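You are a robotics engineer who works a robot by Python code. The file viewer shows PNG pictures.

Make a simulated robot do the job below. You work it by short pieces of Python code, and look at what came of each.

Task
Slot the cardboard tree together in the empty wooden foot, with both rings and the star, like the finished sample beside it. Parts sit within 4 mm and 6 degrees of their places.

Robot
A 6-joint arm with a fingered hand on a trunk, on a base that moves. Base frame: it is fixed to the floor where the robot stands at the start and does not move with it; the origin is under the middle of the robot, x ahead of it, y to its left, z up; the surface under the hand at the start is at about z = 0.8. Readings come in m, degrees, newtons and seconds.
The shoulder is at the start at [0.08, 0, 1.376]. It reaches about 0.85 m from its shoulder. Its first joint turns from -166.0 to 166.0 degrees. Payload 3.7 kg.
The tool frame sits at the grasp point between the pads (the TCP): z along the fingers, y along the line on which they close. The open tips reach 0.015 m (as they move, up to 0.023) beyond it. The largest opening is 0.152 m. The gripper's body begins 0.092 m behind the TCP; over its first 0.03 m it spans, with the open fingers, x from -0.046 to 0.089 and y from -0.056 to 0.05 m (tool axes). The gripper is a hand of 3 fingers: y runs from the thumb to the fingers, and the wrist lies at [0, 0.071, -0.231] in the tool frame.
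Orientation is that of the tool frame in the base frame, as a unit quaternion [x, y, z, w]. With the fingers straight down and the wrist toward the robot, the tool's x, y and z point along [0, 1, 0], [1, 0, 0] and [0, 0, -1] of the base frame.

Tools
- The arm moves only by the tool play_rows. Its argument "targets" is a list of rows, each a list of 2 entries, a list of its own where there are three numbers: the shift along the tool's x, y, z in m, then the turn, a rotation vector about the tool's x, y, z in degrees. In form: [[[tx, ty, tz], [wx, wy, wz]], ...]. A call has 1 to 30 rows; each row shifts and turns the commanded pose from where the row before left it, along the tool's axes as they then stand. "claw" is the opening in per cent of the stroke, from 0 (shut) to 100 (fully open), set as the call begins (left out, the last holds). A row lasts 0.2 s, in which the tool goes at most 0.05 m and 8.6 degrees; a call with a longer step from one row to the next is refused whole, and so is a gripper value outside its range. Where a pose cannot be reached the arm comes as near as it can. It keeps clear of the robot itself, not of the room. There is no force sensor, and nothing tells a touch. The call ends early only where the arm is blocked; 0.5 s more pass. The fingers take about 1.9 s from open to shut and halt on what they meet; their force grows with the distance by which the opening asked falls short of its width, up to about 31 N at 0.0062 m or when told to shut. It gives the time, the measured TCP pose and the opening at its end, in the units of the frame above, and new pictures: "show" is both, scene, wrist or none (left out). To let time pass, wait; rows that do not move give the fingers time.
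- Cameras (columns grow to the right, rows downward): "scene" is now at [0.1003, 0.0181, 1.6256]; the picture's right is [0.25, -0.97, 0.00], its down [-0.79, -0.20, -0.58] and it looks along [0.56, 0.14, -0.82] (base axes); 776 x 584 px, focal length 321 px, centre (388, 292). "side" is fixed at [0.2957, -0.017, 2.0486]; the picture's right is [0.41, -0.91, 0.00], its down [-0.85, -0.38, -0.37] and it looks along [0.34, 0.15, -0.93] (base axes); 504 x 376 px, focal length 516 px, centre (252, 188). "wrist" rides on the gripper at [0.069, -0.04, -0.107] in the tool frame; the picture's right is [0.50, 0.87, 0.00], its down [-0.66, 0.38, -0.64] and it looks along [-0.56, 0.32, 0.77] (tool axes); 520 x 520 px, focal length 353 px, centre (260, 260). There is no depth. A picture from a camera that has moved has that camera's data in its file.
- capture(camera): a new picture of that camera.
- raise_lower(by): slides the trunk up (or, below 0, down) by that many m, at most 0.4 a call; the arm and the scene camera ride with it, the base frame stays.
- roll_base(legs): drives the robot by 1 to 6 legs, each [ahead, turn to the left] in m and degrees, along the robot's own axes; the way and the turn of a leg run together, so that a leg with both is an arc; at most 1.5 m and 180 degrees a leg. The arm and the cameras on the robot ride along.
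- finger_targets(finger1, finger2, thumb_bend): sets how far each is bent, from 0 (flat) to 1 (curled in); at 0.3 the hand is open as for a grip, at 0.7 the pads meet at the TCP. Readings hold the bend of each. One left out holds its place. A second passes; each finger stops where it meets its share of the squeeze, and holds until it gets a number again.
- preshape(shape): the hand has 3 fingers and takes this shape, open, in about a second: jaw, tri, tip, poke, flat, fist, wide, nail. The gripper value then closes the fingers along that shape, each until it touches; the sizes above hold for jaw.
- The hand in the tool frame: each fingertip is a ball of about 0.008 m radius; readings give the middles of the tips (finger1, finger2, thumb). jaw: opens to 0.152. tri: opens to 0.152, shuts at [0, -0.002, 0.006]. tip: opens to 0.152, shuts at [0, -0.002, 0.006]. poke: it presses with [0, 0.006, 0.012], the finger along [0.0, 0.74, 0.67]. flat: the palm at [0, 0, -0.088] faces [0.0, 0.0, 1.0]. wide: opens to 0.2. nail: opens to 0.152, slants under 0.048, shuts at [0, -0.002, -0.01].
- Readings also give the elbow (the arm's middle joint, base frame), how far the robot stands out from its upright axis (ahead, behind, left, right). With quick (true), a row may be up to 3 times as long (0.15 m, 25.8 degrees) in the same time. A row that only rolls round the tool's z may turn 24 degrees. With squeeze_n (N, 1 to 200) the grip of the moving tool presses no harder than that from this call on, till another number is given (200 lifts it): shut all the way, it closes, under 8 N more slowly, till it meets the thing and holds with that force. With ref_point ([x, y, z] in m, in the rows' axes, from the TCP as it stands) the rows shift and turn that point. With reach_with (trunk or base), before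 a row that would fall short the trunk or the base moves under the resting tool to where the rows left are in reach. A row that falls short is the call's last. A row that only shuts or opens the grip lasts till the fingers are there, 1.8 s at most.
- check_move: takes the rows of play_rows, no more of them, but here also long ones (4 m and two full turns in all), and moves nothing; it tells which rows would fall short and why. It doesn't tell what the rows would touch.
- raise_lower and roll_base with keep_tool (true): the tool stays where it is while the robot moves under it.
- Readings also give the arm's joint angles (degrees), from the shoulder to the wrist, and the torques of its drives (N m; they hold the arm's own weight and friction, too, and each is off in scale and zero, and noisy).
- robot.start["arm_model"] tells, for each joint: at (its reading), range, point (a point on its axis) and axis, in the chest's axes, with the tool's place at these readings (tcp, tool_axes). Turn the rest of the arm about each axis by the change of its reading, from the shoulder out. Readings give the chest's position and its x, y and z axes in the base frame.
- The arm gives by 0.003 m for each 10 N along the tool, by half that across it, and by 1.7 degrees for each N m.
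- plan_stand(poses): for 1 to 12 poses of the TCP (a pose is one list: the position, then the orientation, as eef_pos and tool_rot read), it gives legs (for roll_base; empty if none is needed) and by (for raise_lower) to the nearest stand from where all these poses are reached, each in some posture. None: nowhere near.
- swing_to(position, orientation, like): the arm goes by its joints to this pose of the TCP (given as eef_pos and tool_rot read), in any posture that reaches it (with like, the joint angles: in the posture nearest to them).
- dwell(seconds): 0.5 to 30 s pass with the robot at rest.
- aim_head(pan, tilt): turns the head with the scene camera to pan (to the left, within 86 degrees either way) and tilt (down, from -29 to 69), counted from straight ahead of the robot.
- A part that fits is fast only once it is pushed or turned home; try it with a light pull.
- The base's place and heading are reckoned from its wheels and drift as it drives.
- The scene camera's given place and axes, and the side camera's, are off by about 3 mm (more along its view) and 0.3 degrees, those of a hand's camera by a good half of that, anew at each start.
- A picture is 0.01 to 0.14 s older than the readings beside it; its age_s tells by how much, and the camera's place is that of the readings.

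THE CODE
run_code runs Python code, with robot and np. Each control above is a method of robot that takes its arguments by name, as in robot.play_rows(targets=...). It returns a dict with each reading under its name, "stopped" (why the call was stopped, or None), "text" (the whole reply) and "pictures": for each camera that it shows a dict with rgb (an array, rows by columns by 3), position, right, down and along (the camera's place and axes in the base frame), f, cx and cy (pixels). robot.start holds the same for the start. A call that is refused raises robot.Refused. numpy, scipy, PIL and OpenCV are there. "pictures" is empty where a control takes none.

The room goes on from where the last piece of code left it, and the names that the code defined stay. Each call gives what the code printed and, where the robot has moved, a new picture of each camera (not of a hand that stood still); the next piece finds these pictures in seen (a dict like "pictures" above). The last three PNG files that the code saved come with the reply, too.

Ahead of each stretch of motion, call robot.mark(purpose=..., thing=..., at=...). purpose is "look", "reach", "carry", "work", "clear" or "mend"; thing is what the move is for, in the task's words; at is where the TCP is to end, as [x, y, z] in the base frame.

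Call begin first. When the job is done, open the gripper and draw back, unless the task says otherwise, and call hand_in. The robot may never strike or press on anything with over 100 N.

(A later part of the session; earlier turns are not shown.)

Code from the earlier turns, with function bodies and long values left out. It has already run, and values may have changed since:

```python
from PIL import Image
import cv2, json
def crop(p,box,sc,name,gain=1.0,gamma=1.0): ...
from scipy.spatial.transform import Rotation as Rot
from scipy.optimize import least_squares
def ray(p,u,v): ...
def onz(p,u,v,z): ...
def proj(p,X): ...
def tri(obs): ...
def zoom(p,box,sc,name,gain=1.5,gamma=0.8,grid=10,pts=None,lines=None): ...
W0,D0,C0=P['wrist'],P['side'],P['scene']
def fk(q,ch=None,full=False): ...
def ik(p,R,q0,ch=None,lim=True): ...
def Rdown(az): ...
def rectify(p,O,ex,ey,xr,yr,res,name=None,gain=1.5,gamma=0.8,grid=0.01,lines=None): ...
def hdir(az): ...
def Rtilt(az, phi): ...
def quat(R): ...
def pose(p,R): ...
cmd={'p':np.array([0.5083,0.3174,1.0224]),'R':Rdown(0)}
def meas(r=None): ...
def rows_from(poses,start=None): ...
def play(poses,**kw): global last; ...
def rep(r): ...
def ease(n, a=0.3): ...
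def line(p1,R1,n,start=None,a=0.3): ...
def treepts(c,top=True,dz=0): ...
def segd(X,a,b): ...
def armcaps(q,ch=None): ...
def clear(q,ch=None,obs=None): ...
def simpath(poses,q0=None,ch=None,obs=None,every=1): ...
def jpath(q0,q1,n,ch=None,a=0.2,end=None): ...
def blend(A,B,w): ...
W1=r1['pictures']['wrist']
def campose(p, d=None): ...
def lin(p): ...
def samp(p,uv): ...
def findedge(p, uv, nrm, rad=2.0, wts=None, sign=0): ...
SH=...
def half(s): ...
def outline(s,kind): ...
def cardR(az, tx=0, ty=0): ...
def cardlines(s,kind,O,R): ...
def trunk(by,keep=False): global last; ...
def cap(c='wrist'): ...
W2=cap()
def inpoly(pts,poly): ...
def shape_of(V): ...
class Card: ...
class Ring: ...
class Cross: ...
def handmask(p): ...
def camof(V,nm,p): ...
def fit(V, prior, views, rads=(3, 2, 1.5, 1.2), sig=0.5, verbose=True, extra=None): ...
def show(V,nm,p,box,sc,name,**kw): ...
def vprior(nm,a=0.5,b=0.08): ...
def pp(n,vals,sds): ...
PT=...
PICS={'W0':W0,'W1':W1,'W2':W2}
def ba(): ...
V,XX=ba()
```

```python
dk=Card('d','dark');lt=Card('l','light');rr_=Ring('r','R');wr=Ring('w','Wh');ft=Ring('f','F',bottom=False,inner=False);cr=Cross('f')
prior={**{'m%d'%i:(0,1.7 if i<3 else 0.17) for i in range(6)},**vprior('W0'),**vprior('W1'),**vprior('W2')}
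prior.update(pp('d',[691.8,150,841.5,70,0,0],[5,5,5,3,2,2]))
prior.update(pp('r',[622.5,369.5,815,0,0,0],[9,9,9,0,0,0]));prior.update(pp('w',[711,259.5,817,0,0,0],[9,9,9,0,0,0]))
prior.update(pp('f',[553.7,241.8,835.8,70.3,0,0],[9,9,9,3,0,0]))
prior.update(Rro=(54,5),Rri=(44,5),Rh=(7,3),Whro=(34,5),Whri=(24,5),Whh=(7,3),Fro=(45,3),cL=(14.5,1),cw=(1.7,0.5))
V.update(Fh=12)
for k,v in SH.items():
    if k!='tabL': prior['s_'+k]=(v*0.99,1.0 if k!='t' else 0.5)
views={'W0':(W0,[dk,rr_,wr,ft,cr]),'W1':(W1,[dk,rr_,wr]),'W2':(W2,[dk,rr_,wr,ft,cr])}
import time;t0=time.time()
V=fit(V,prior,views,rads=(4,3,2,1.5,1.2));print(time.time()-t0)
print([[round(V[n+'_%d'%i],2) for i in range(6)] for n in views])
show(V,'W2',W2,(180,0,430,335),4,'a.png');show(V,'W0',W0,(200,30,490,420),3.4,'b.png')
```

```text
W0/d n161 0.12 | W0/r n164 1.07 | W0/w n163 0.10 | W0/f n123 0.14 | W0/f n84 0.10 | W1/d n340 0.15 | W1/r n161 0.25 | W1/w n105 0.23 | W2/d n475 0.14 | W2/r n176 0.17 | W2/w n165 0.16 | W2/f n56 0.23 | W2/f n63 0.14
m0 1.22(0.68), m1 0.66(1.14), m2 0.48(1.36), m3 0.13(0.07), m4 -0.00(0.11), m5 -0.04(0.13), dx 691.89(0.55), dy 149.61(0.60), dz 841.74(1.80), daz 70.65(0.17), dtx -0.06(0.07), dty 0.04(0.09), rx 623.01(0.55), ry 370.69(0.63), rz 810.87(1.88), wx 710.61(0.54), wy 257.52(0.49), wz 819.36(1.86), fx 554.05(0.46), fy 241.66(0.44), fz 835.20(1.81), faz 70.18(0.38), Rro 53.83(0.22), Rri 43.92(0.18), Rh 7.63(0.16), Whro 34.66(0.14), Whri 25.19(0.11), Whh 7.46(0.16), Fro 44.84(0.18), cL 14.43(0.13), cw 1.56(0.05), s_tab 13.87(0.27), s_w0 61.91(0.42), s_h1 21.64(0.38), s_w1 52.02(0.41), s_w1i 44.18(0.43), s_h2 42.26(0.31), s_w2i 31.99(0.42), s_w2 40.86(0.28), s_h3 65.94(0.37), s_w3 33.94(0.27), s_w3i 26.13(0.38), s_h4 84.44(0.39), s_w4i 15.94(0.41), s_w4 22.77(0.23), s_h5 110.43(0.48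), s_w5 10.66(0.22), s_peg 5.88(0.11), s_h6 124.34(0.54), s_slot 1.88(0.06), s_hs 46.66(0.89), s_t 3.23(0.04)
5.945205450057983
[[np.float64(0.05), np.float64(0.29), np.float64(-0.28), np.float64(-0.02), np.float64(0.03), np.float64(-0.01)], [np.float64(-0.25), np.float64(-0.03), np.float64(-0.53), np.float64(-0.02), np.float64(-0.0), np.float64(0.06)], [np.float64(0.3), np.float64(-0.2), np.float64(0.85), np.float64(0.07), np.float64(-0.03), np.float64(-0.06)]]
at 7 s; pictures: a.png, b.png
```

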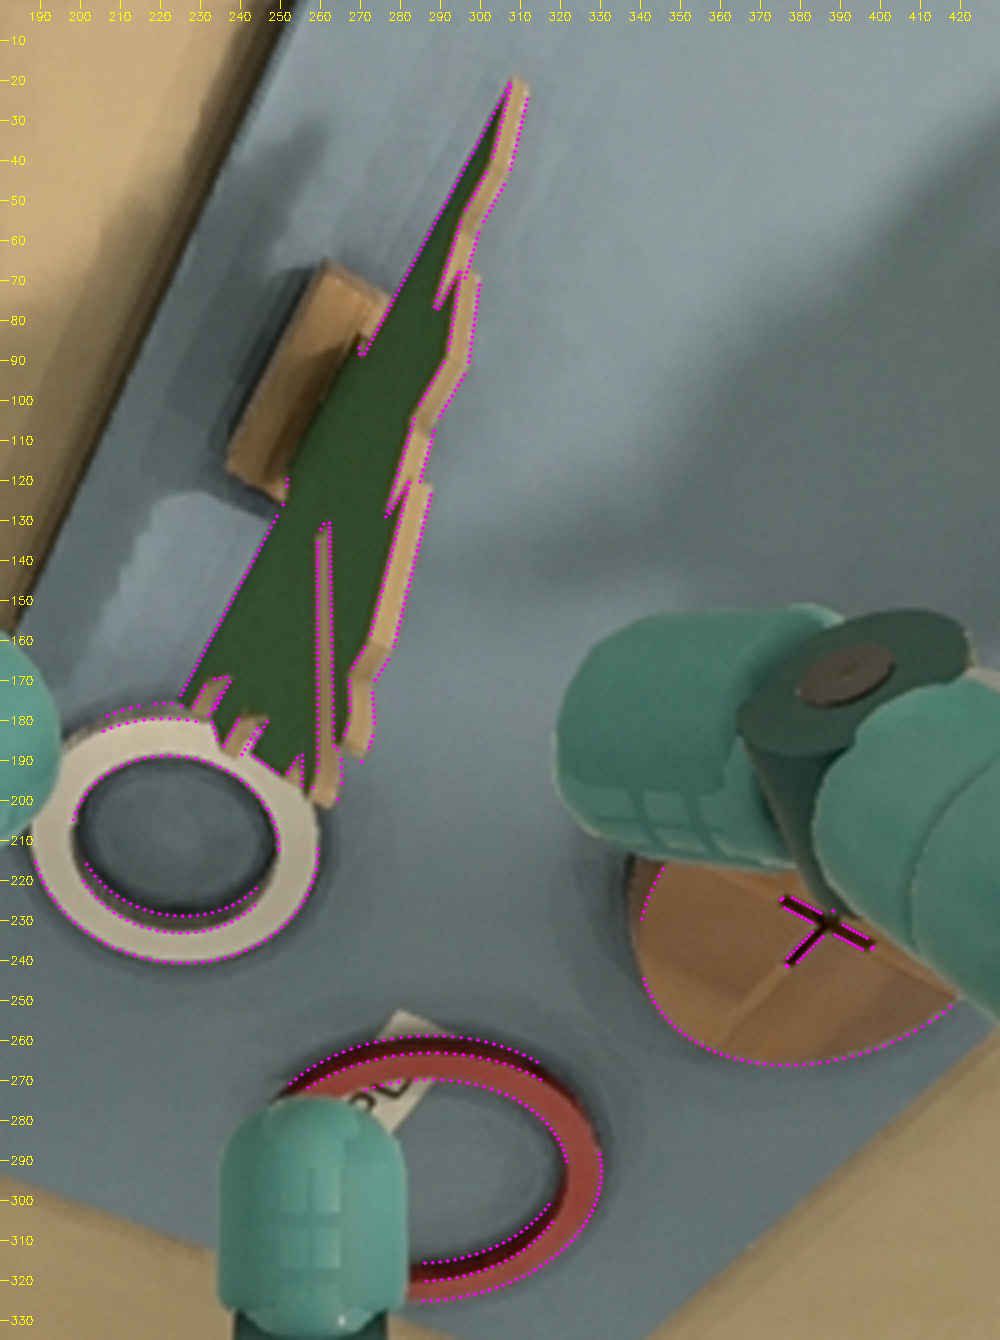

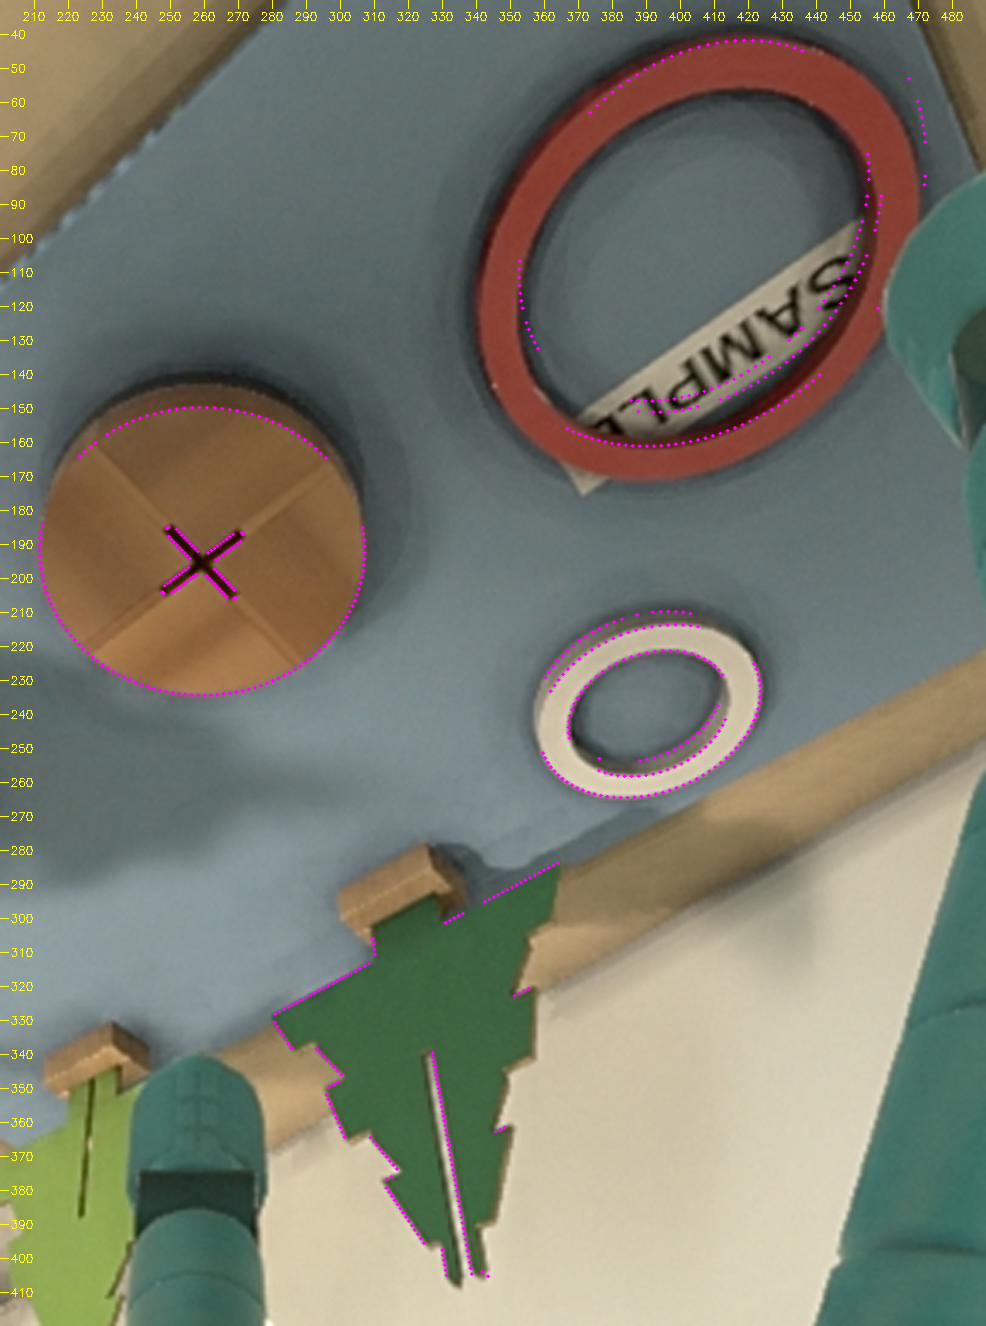

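```python
c0=camof(V,'W0',W0)
print([onz(c0,u,v,0.8194) for u,v in[(341,120),(470.5,90),(395,171.3),(420,43)]])
V.update(rz=819.4,rx=620.8,ry=365.2,Rro=53,Rri=43.5)
prior.update(pp('r',[620.8,365.2,819.4,0,0,0],[9,9,9,0,0,0]))
prior.update(pp('l',[637.5,3.0,842,70.5,0,0],[5,5,5,1.0,0.3,0.3]))
views['W0']=(W0,[dk,rr_,wr,ft,cr,lt])
V=fit(V,prior,views,rads=(4,3,2,1.5,1.2),extra=lambda v:[(v['lz']-v['dz'])/0.1,(v['rz']-v['wz'])/0.3])
print(np.array([[V[n+'_%d'%i] for i in range(6)] for n in views]).round(2))
show(V,'W2',W2,(180,0,430,335),4,'a.png');show(V,'W0',W0,(180,30,490,460),3.2,'b.png')
```

```text
[array([0.5825, 0.3327, 0.8194]), array([0.6589, 0.4045, 0.8194]), array([0.6566, 0.3206, 0.8194]), array([0.5984, 0.4077, 0.8194])]
W0/d n158 0.10 | W0/r n233 0.14 | W0/w n163 0.10 | W0/f n124 0.15 | W0/f n84 0.10 | W0/l n96 0.15 | W1/d n341 0.14 | W1/r n167 0.15 | W1/w n107 0.11 | W2/d n471 0.13 | W2/r n180 0.13 | W2/w n164 0.10 | W2/f n56 0.26 | W2/f n63 0.15
m0 0.74(0.66), m1 -0.51(1.08), m2 -0.38(1.32), m3 -0.04(0.07), m4 0.04(0.11), m5 0.01(0.13), dx 691.98(0.54), dy 149.17(0.57), dz 841.66(1.68), daz 70.66(0.17), dtx 0.09(0.07), dty 0.01(0.09), rx 625.28(0.52), ry 363.87(0.59), rz 819.20(1.74), wx 710.71(0.52), wy 257.60(0.47), wz 819.23(1.74), fx 553.57(0.45), fy 241.94(0.43), fz 835.25(1.70), faz 70.17(0.38), Rro 52.81(0.20), Rri 43.42(0.16), Rh 7.69(0.13), Whro 34.79(0.14), Whri 25.29(0.10), Whh 7.43(0.16), Fro 44.94(0.17), cL 14.48(0.13), cw 1.57(0.05), s_tab 13.81(0.25), s_w0 62.16(0.39), s_h1 21.63(0.39), s_w1 52.04(0.39), s_w1i 44.40(0.42), s_h2 42.25(0.28), s_w2i 32.00(0.39), s_w2 40.98(0.27), s_h3 65.81(0.36), s_w3 34.07(0.26), s_w3i 26.20(0.37), s_h4 84.38(0.37), s_w4i 16.04(0.37), s_w4 22.79(0.22), s_h5 110.27(0.47), s_w5 10.75(0.21), s_peg 5.92(0.10), s_h6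 124.16(0.53), s_slot 1.90(0.06), s_hs 46.66(0.89), s_t 3.24(0.04), lx 640.01(0.82), ly 2.60(1.14), lz 841.66(1.69), laz 70.55(0.37), ltx 0.00(0.20), lty -0.07(0.19)
[[ 0.02  0.2  -0.3  -0.01  0.01 -0.03]
 [-0.2   0.04 -0.06  0.01 -0.01  0.04]
 [ 0.24 -0.28  0.32 -0.01  0.   -0.01]]
at 7 s; pictures: a.png, b.png
```

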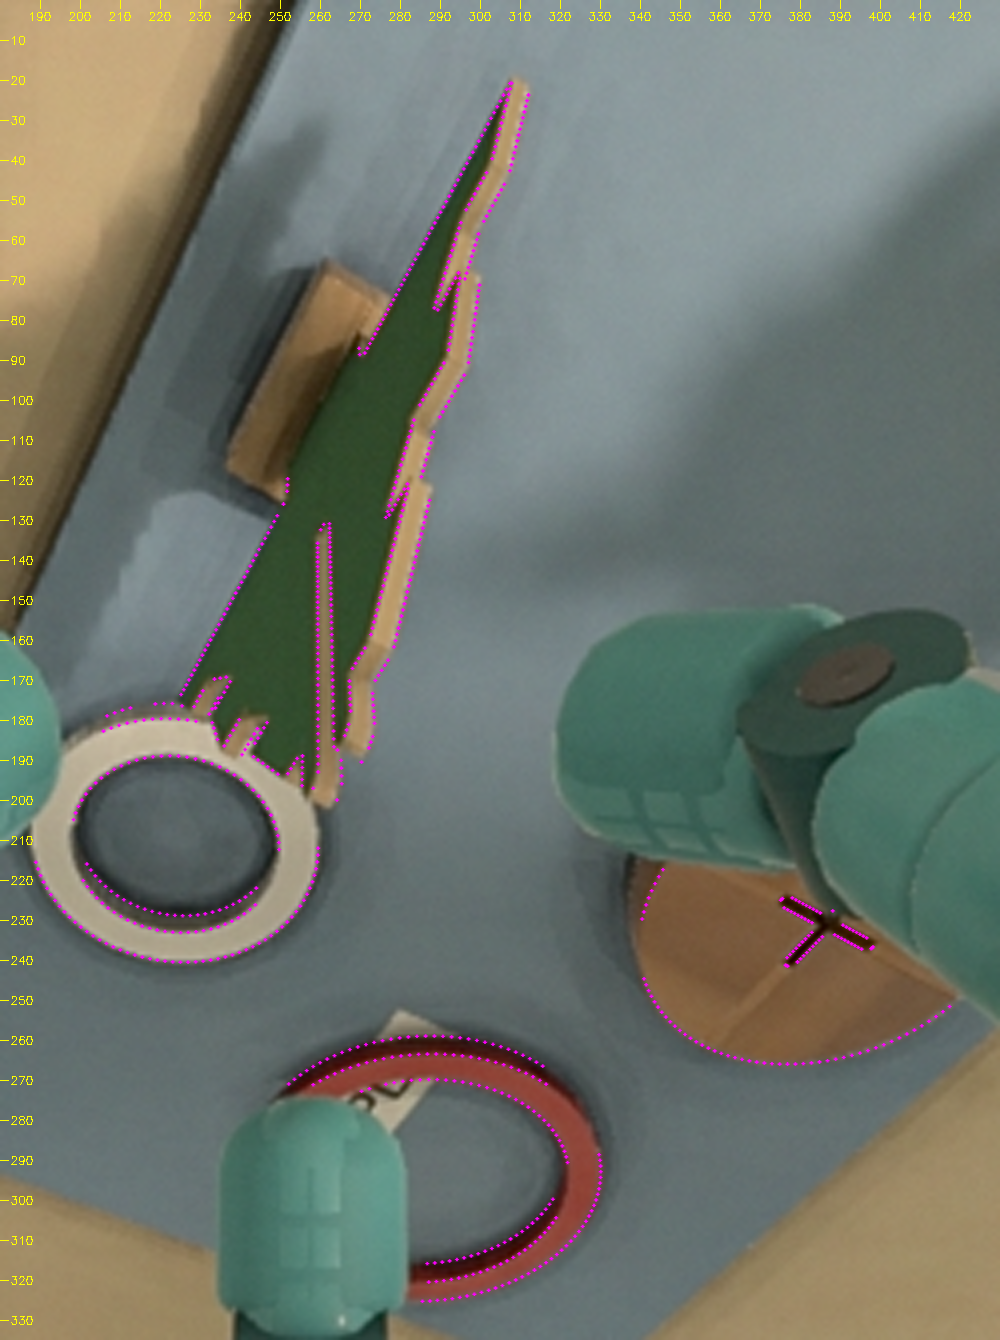

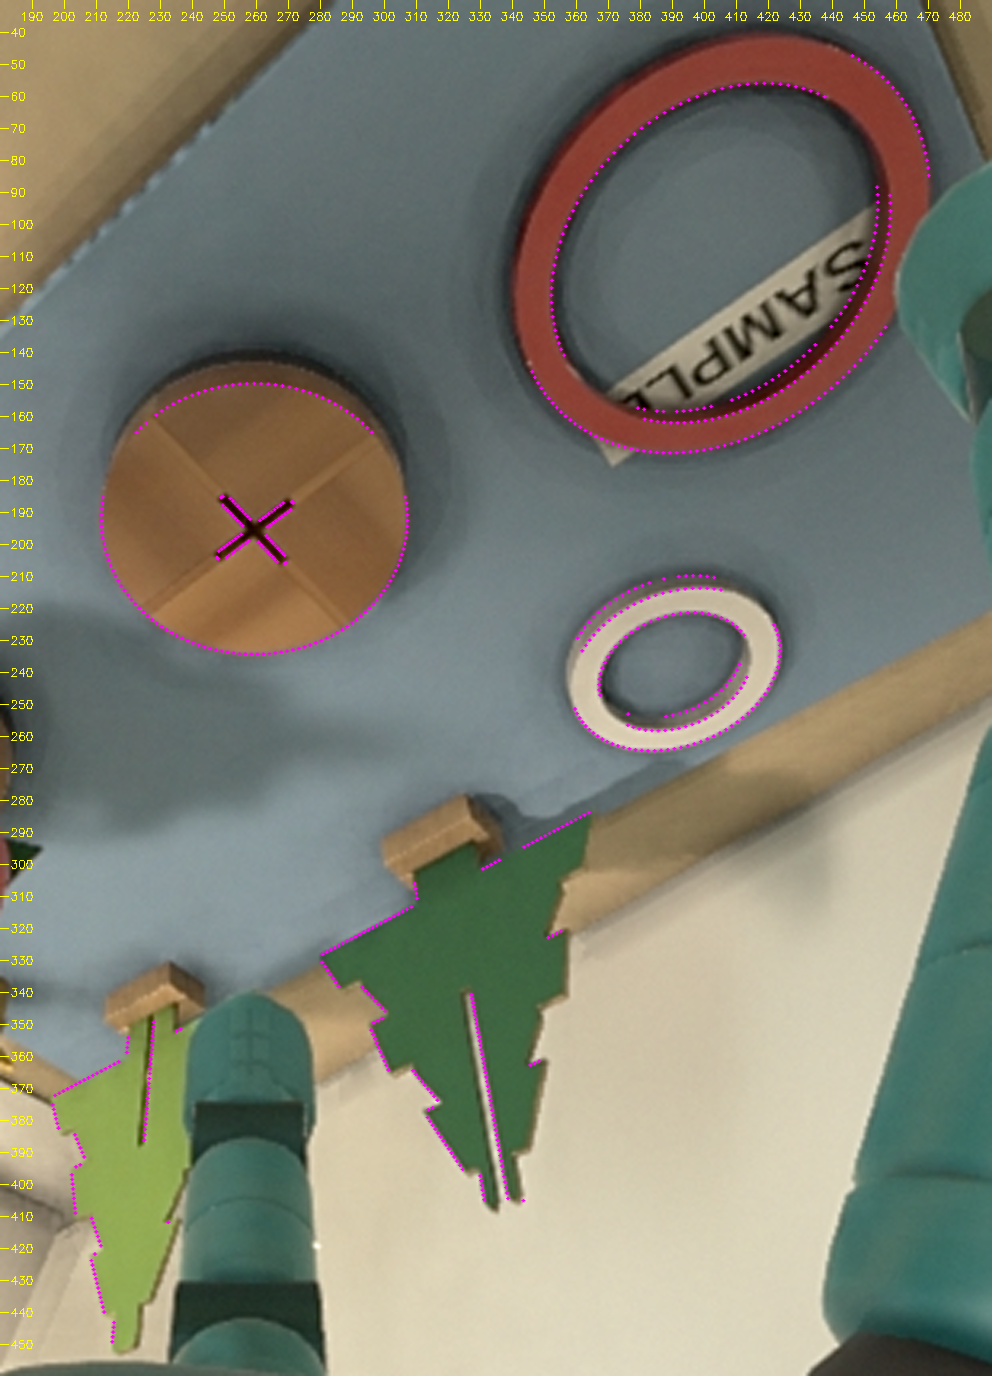

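```python
CT=np.array([0.069,-0.040,-0.107])
_al=np.array([-0.5578,0.3221,0.765]);_ri=np.array([0.5,0.866,0.0]);_ri/=np.linalg.norm(_ri);_al-=_ri*(_al@_ri);_al/=np.linalg.norm(_al)
CR=np.c_[_ri,np.cross(_al,_ri),_al]
def tcp_cam(p):
    c=campose(p);Rc=np.c_[c['right'],c['down'],c['along']];R=Rc@CR.T;return c['position']-R@CT,R
def camerr(p):
    q,R=tcp_cam(p);print('cam-derived tcp',q,'minus cmd mm',np.round((q-cmd['p'])*1000,2),'rot',np.round(np.degrees(Rot.from_matrix(R@cmd['R'].T).as_rotvec()),2));return q-cmd['p']
camerr(W2)
tgt=np.array([0.6870,0.1493,0.920])
robot.mark(purpose='reach',thing='dark green cardboard tree half',at=tgt.tolist())
p0_=cmd['p'].copy();ss=ease(8)
pth=[(np.r_[p0_[:2]+(tgt[:2]-p0_[:2])*min(1,s*2.5),p0_[2]+(tgt[2]-p0_[2])*s],Rdown(160+0.8*min(1,2.5*s))) for s in ss]
r3=play(pth,claw=26,show='wrist');W3=r3['pictures']['wrist'];camerr(W3)
```

```text
cam-derived tcp [0.6957 0.147  1.0062] minus cmd mm [2.23 1.53 1.18] rot [ 0.1   0.2  -0.14]
stopped None t 8.8 pos [0.688  0.1483 0.92  ] err mm [ 1. -1.  0.] rot err [0.12 0.23 0.08] w 0.0394
 q [-17.5, 57.1, 0.0, 39.9, -24.8, -65.5, -139.3] chest [-0.0, -0.0001, 1.3103] tips [[0.0236, 0.0137, 0.0064], [-0.0237, 0.0143, 0.0063], [0.0004, -0.0281, 0.0056]] bend [0.6, 0.6, 0.59] tq [-0.24, 14.0, -0.82, 4.53, -0.61, 0.76, -0.04]
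cam-derived tcp [0.6893 0.1511 0.92  ] minus cmd mm [2.34 1.84 0.02] rot [0.18 0.25 0.08]
at 9 s; pictures: scene, wrist, side
```

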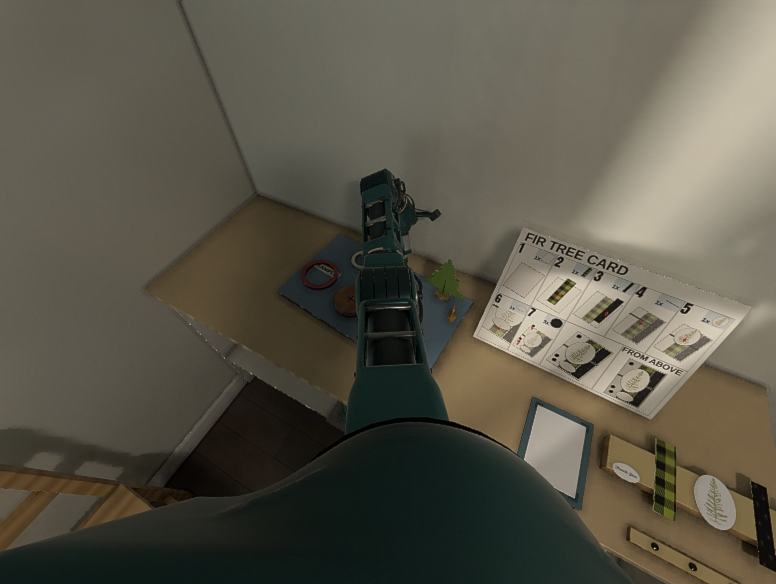

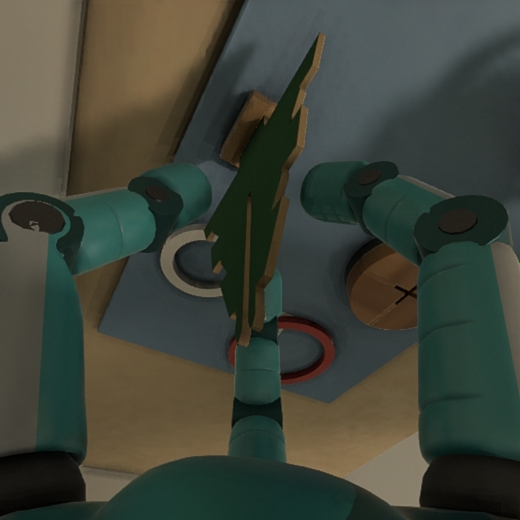

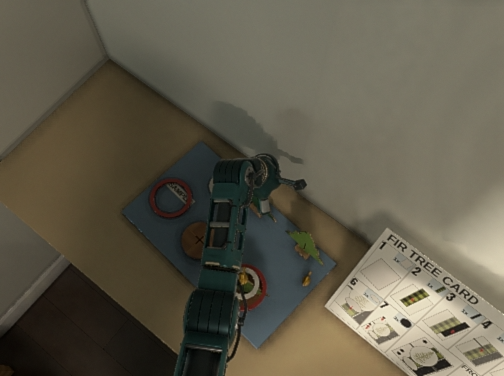

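```python
prior.update(vprior('W3'));views['W3']=(W3,[dk,rr_,wr,ft,cr])
EX=lambda v:[(v['lz']-v['dz'])/0.1,(v['rz']-v['wz'])/0.3,(v['m0']-0.9)/0.4]
V=fit(V,prior,views,rads=(3,2,1.5,1.2),extra=EX)
print(np.array([[V[n+'_%d'%i] for i in range(6)] for n in views]).round(2))
show(V,'W3',W3,(190,20,340,360),4,'a.png',gain=2)
def inhand(V,ob,p,nm,loc=(0,0,0)):
    # pose of ob in the tool frame, through the fitted camera
    c=camof(V,nm,p);Rc=np.c_[c['right'],c['down'],c['along']]
    g=np.array([V.get('m%d'%i,0) for i in range(6)]);Rm=CR@Rot.from_rotvec(np.radians(g[3:])).as_matrix();tm=CT+CR@g[:3]/1000
    O,R=ob.pose(V);return tm+Rm@Rc.T@(O+R@np.array(loc)-c['position']),Rm@Rc.T@R
print(inhand(V,dk,W3,'W3',(0,0,0.072)))
zoom(W3,(215,270,295,360),12,'b.png',gain=2.2)
```

```text
W0/d n158 0.10 | W0/r n233 0.14 | W0/w n164 0.11 | W0/f n124 0.16 | W0/f n84 0.09 | W0/l n97 0.15 | W1/d n342 0.19 | W1/r n165 0.14 | W1/w n107 0.11 | W2/d n469 0.15 | W2/r n180 0.13 | W2/w n164 0.11 | W2/f n56 0.24 | W2/f n63 0.20 | W3/d n815 0.17 | W3/r n180 0.11 | W3/w n145 0.10 | W3/f n73 0.30 | W3/f n52 0.12
m0 0.87(0.34), m1 -0.36(1.05), m2 -0.10(1.26), m3 -0.03(0.05), m4 0.04(0.08), m5 0.03(0.10), dx 691.86(0.39), dy 149.48(0.51), dz 842.00(1.58), daz 70.63(0.12), dtx 0.08(0.05), dty -0.02(0.07), rx 625.26(0.47), ry 363.74(0.48), rz 819.78(1.62), wx 710.52(0.45), wy 257.67(0.40), wz 819.79(1.62), fx 553.67(0.39), fy 242.11(0.37), fz 835.80(1.60), faz 70.23(0.33), Rro 52.71(0.16), Rri 43.33(0.13), Rh 7.68(0.10), Whro 34.71(0.11), Whri 25.27(0.08), Whh 7.46(0.12), Fro 44.87(0.14), cL 14.43(0.12), cw 1.52(0.04), s_tab 13.83(0.17), s_w0 62.09(0.27), s_h1 21.76(0.21), s_w1 52.07(0.25), s_w1i 44.67(0.29), s_h2 42.16(0.21), s_w2i 32.02(0.28), s_w2 41.06(0.18), s_h3 65.94(0.26), s_w3 34.03(0.16), s_w3i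 26.24(0.21), s_h4 84.18(0.29), s_w4i 16.10(0.18), s_w4 22.79(0.12), s_h5 110.16(0.36), s_w5 10.85(0.10), s_peg 5.92(0.06), s_h6 124.16(0.40), s_slot 1.79(0.03), s_hs 46.63(0.47), s_t 3.14(0.02), lx 639.91(0.57), ly 3.20(1.00), lz 842.00(1.59), laz 70.58(0.35), ltx -0.00(0.20), lty -0.10(0.19)
[[ 0.01  0.24 -0.32 -0.02  0.02 -0.03]
 [-0.17  0.1   0.   -0.01 -0.02  0.02]
 [ 0.26 -0.13  0.32 -0.03 -0.01 -0.02]
 [-0.06 -0.24 -0.01  0.06  0.02  0.04]]
(array([ 0.0005, -0.0029,  0.0058]), array([[-1.    , -0.004 ,  0.0002],
       [-0.004 ,  1.    ,  0.004 ],
       [-0.0002,  0.004 , -1.    ]]))
at 9 s; pictures: a.png, b.png
```

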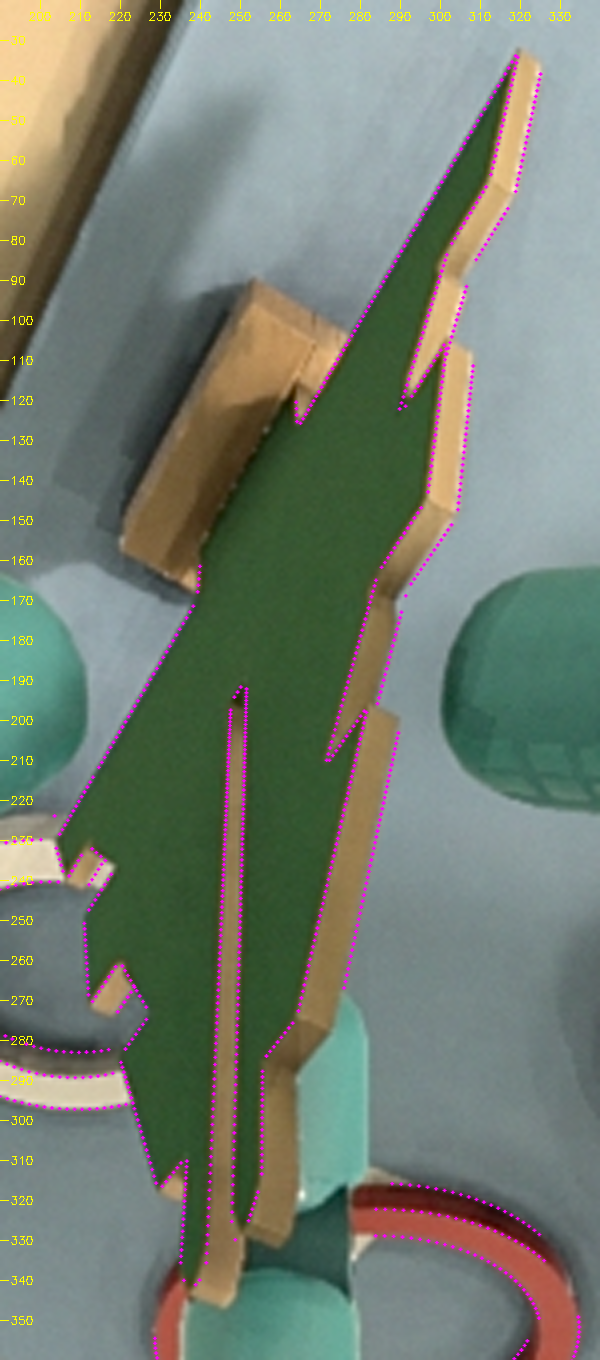

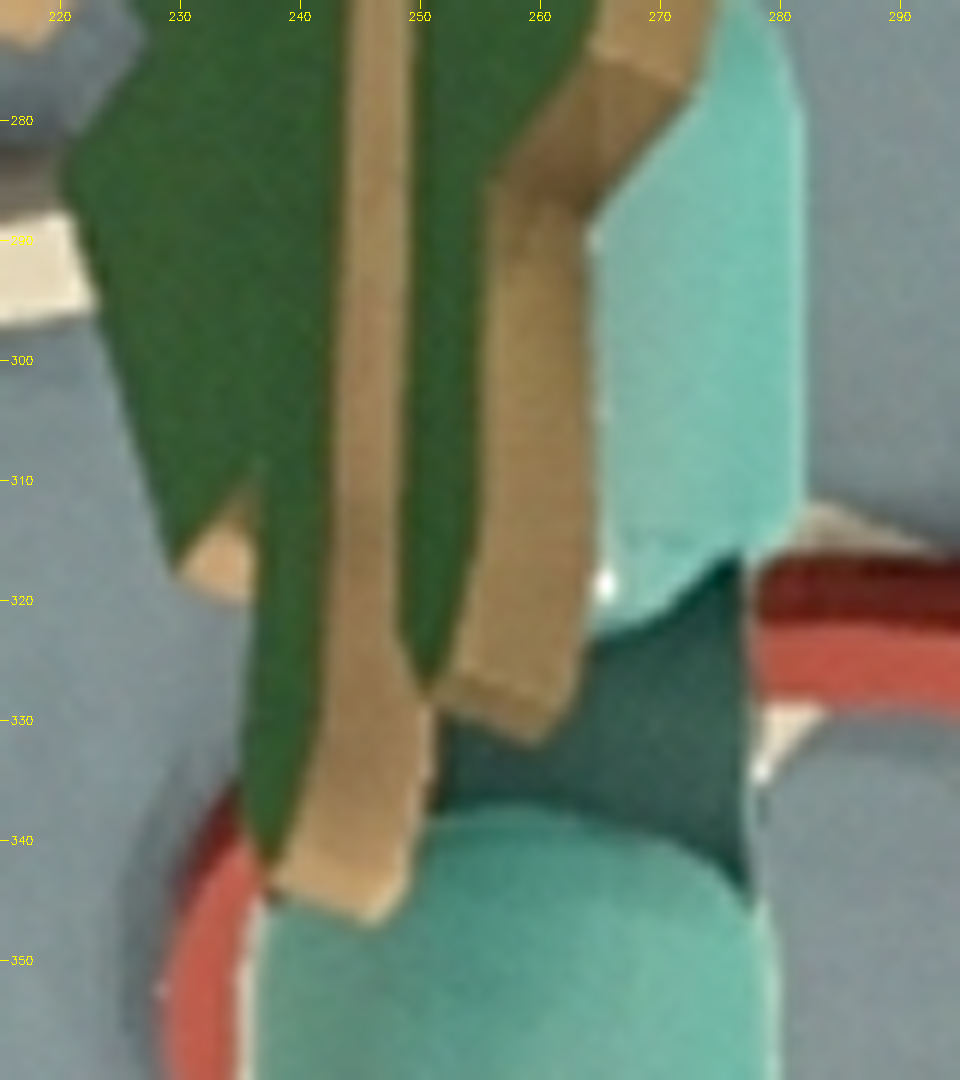

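```python
r4=play([(cmd['p'],cmd['R'])],claw=0,squeeze_n=15,show='wrist');W4=r4['pictures']['wrist'];camerr(W4)
def fitone(V,ob,p,nm,free,rads=(3,2,1.5,1.2),others=(),sds=(3,3,3,2,2,2),vp=(0.3,0.05),extra=None,more={}):
    VV=dict(V);pr={**vprior(nm,*vp),**more}
    for o in free: pr.update(pp(o.n,[VV[o.n+k] if o.n+k in VV else 0 for k in['x','y','z','az','tx','ty']],sds))
    return fit(VV,pr,{nm:(p,list(free)+list(others))},rads=rads,extra=extra)
V4=fitone(V,dk,W4,'W4',[dk],others=[rr_,wr,ft])
print(inhand(V4,dk,W4,'W4',(0,0,0.072)))
show(V4,'W4',W4,(150,20,370,360),3.6,'a.png',gain=2)
```

```text
stopped None t 10.9 pos [0.6878 0.1485 0.9201] err mm [ 0.8 -0.8  0.1] rot err [0.12 0.23 0.08] w 0.0027
 q [-17.5, 57.0, 0.0, 40.1, -24.8, -65.5, -139.3] chest [-0.0002, -0.0001, 1.3103] tips [[0.0064, 0.0037, 0.0046], [-0.0057, 0.0041, 0.0054], [0.0002, -0.0064, 0.0041]] bend [0.71, 0.71, 0.69] tq [0.3, 15.4, -1.2, 4.81, -0.46, 0.71, -0.06]
cam-derived tcp [0.6891 0.1513 0.9202] minus cmd mm [2.11 2.03 0.18] rot [0.23 0.22 0.07]
W4/d n490 0.53 | W4/r n174 0.11 | W4/w n52 0.20 | W4/f n63 0.40
dx 690.76(0.16), dy 150.75(0.22), dz 833.19(0.44), daz 70.99(0.09), dtx 0.58(0.07), dty 1.23(0.21)
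(array([-0.0017, -0.0024,  0.0145]), array([[-0.9997,  0.002 , -0.0238],
       [ 0.0021,  1.    , -0.0054],
       [ 0.0238, -0.0055, -0.9997]]))
at 11 s; pictures: scene, wrist, side, a.png
```

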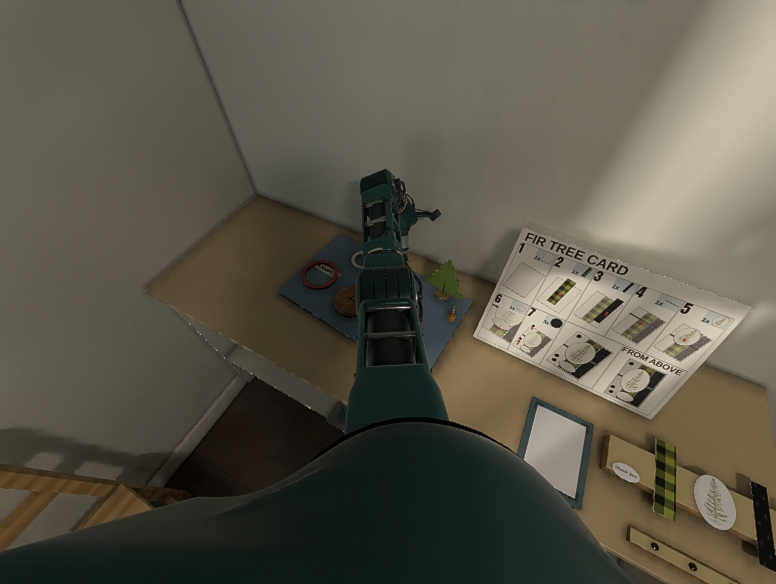

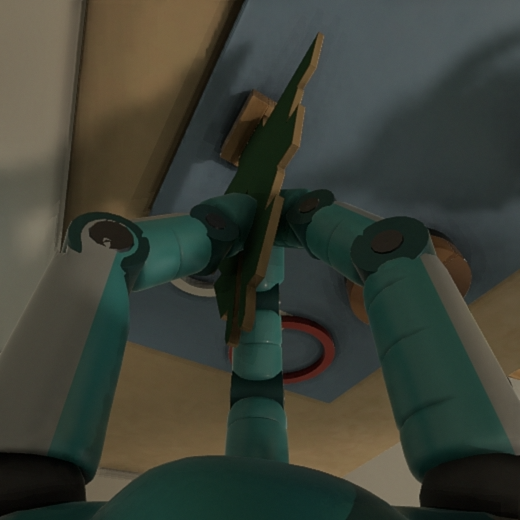

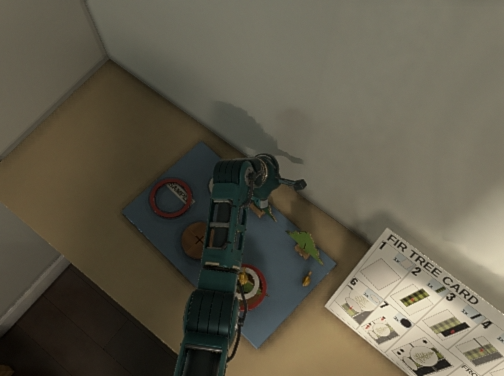

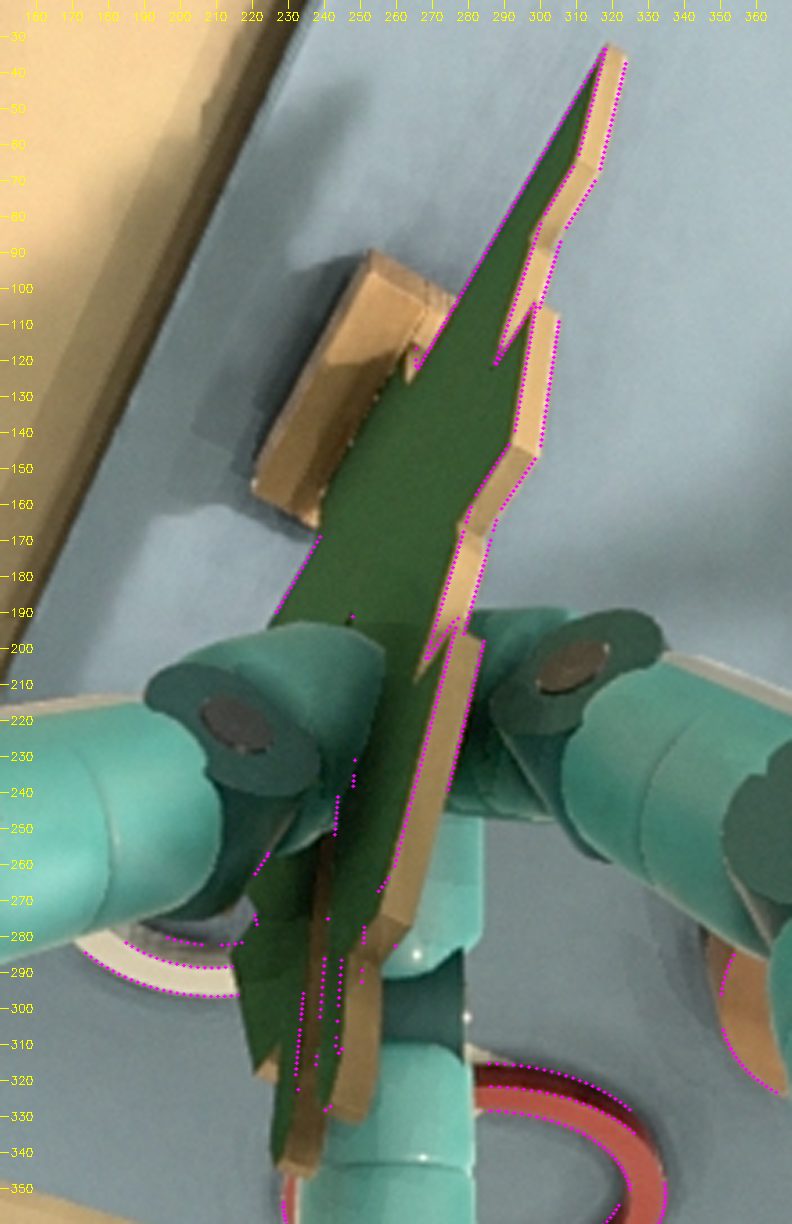

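```python
Vt=dict(V);Vt['dtx']=1.0;Vt['dx']+=0.4;Vt['dy']-=0.15
V4=fitone(Vt,dk,W4,'W4',[dk],others=[rr_,wr,ft],rads=(4,3,2,1.5,1.2),sds=(1,1,0.7,2,2,1))
print(inhand(V4,dk,W4,'W4',(0,0,0.072)))
show(V4,'W4',W4,(150,20,370,360),3.6,'a.png',gain=2)
c4=camof(V4,'W4',W4);p_,R_=tcp_cam(W4)
zoom(c4,(180,170,330,300),8,'b.png',gain=3,pts=[p_+R_@np.array(t) for t in r4['fingertips']])
print(r4['text'])
```

```text
W4/d n598 0.17 | W4/r n172 0.11 | W4/w n48 0.15 | W4/f n63 0.36
dx 692.56(0.13), dy 149.80(0.18), dz 843.68(0.22), daz 70.64(0.05), dtx 1.21(0.05), dty -0.36(0.10)
(array([ 0.0007, -0.0052,  0.0039]), array([[-1.    , -0.0042,  0.0038],
       [-0.0042,  0.9999, -0.0164],
       [-0.0037, -0.0164, -0.9999]]))
t: 10.9
eef_pos: [0.6878, 0.1485, 0.9201]
tool_rot: [-0.58, 0.815, 0.002, -0.001]
grip_width: 0.0027
shape: jaw
bend: [0.71, 0.71, 0.69]
fingertips: [[0.0064, 0.0037, 0.0046], [-0.0057, 0.0041, 0.0054], [0.0002, -0.0064, 0.0041]]
joint angles: [-17.5, 57.0, 0.0, 40.1, -24.8, -65.5, -139.3]
joint torques: [0.3, 15.4, -1.2, 4.81, -0.46, 0.71, -0.06]
elbow: [0.3714, 0.0923, 1.154]
joints allow a turn about the tool's z of: [20.0, -20.0]
trunk travel left (down, up): [-0.671, 0.169]
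robot x, y, heading: [-0.0018, -0.0012, 0.2]
stands out: [0.746, 0.268, 0.304, 0.304]
chest position: [-0.0002, -0.0001, 1.3103]
chest axes: [[1.0, 0.0, 0.0], [0.0, 1.0, -0.0001], [0.0, 0.0001, 1.0]]
head pan, tilt: [14.2, 54.6]
at 11 s; pictures: a.png, b.png
```

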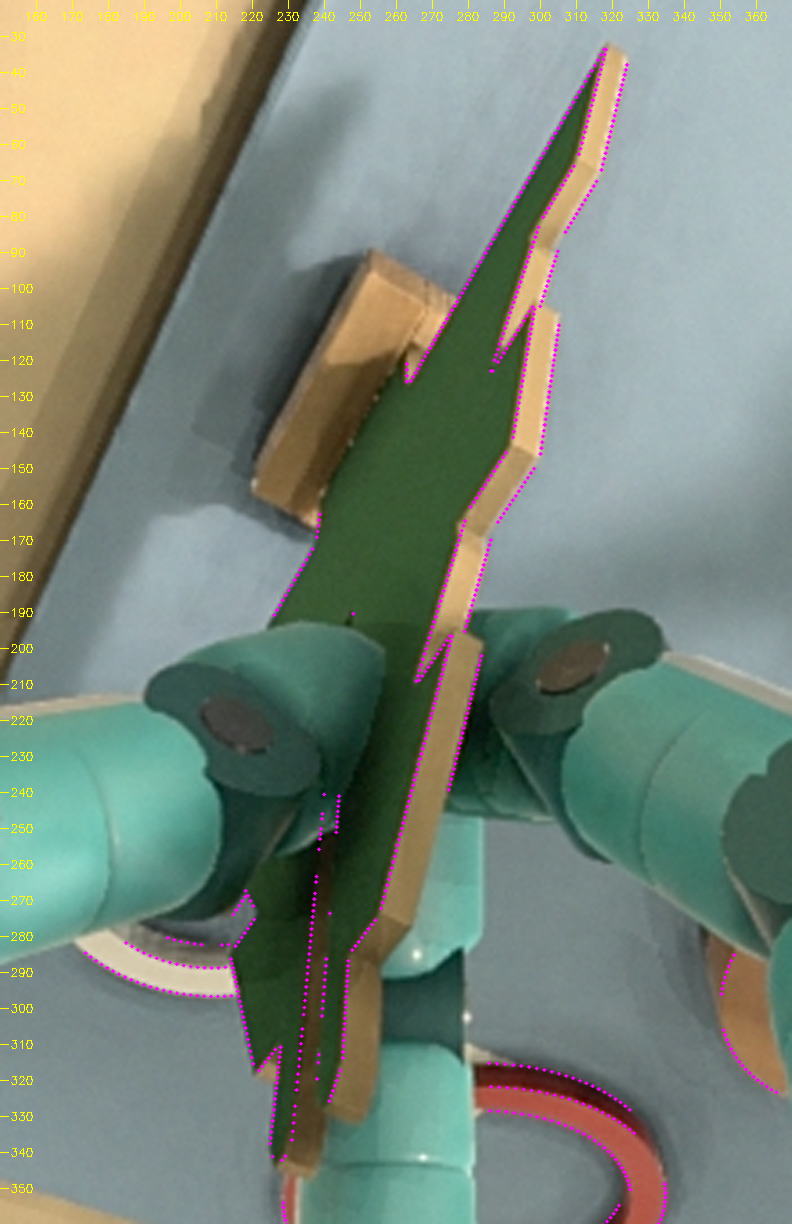

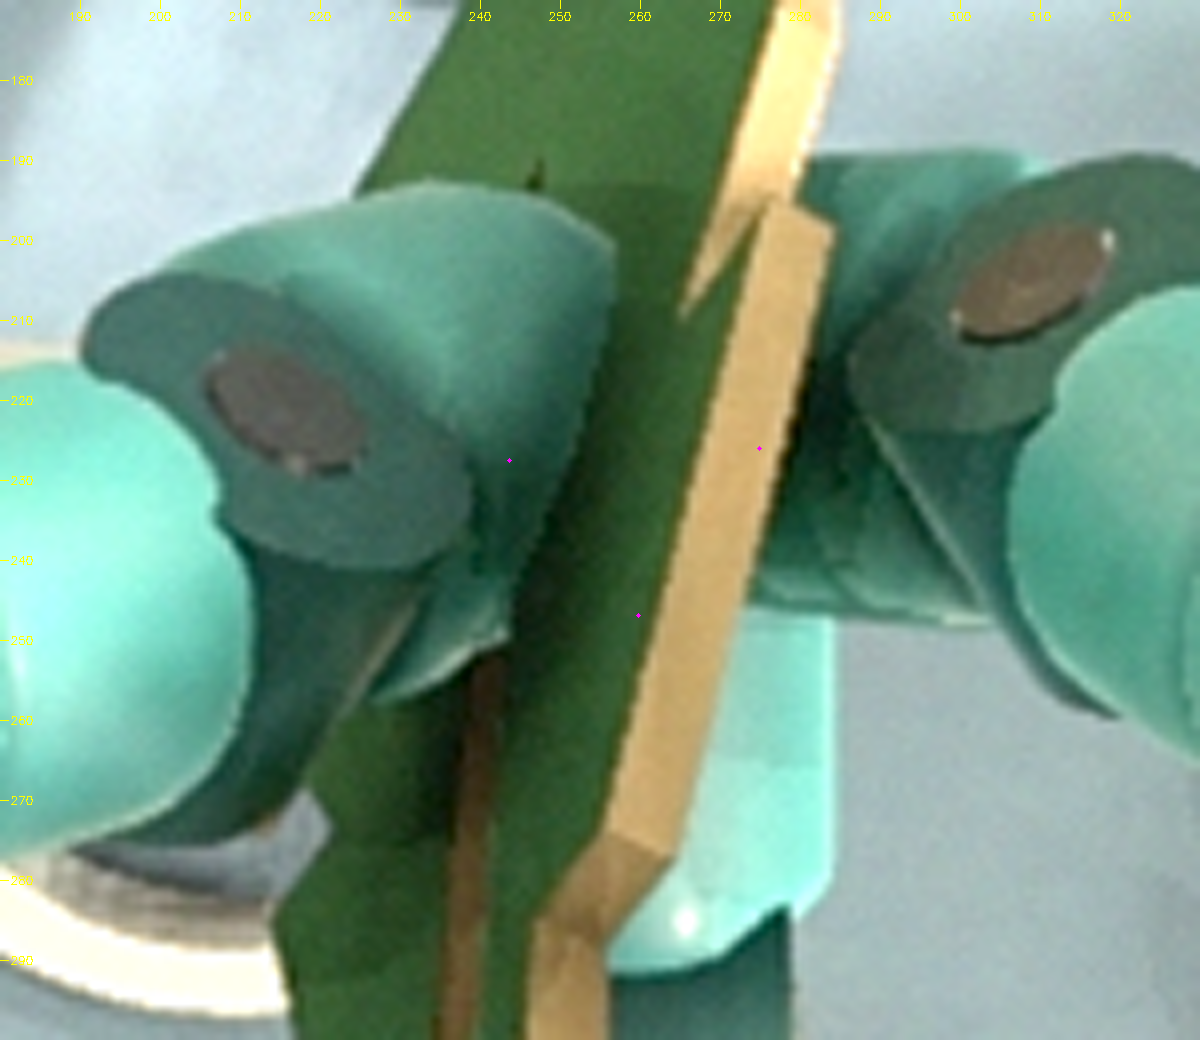

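```python
robot.mark(purpose='mend',thing='dark green cardboard tree half',at=[0.687,0.149,0.92])
r5=play([(cmd['p'],cmd['R'])],claw=9,show='wrist');W5=r5['pictures']['wrist'];camerr(W5)
zoom(W5,(150,20,370,360),3.6,'a.png',gain=2)
```

```text
stopped None t 12.2 pos [0.6862 0.1507 0.9206] err mm [-0.8  1.4  0.6] rot err [0.12 0.23 0.08] w 0.0138
 q [-17.6, 56.8, 0.0, 40.5, -24.7, -65.9, -139.3] chest [-0.0013, 0.0011, 1.3097] tips [[0.013, 0.0072, 0.0068], [-0.0123, 0.0067, 0.0055], [0.0002, -0.0145, 0.0046]] bend [0.67, 0.67, 0.66] tq [1.78, 14.78, -1.02, 5.34, -1.32, 1.87, 0.01]
cam-derived tcp [0.6871 0.1516 0.9203] minus cmd mm [0.08 2.32 0.3 ] rot [0.17 0.23 0.08]
at 12 s; pictures: scene, wrist, side, a.png
```

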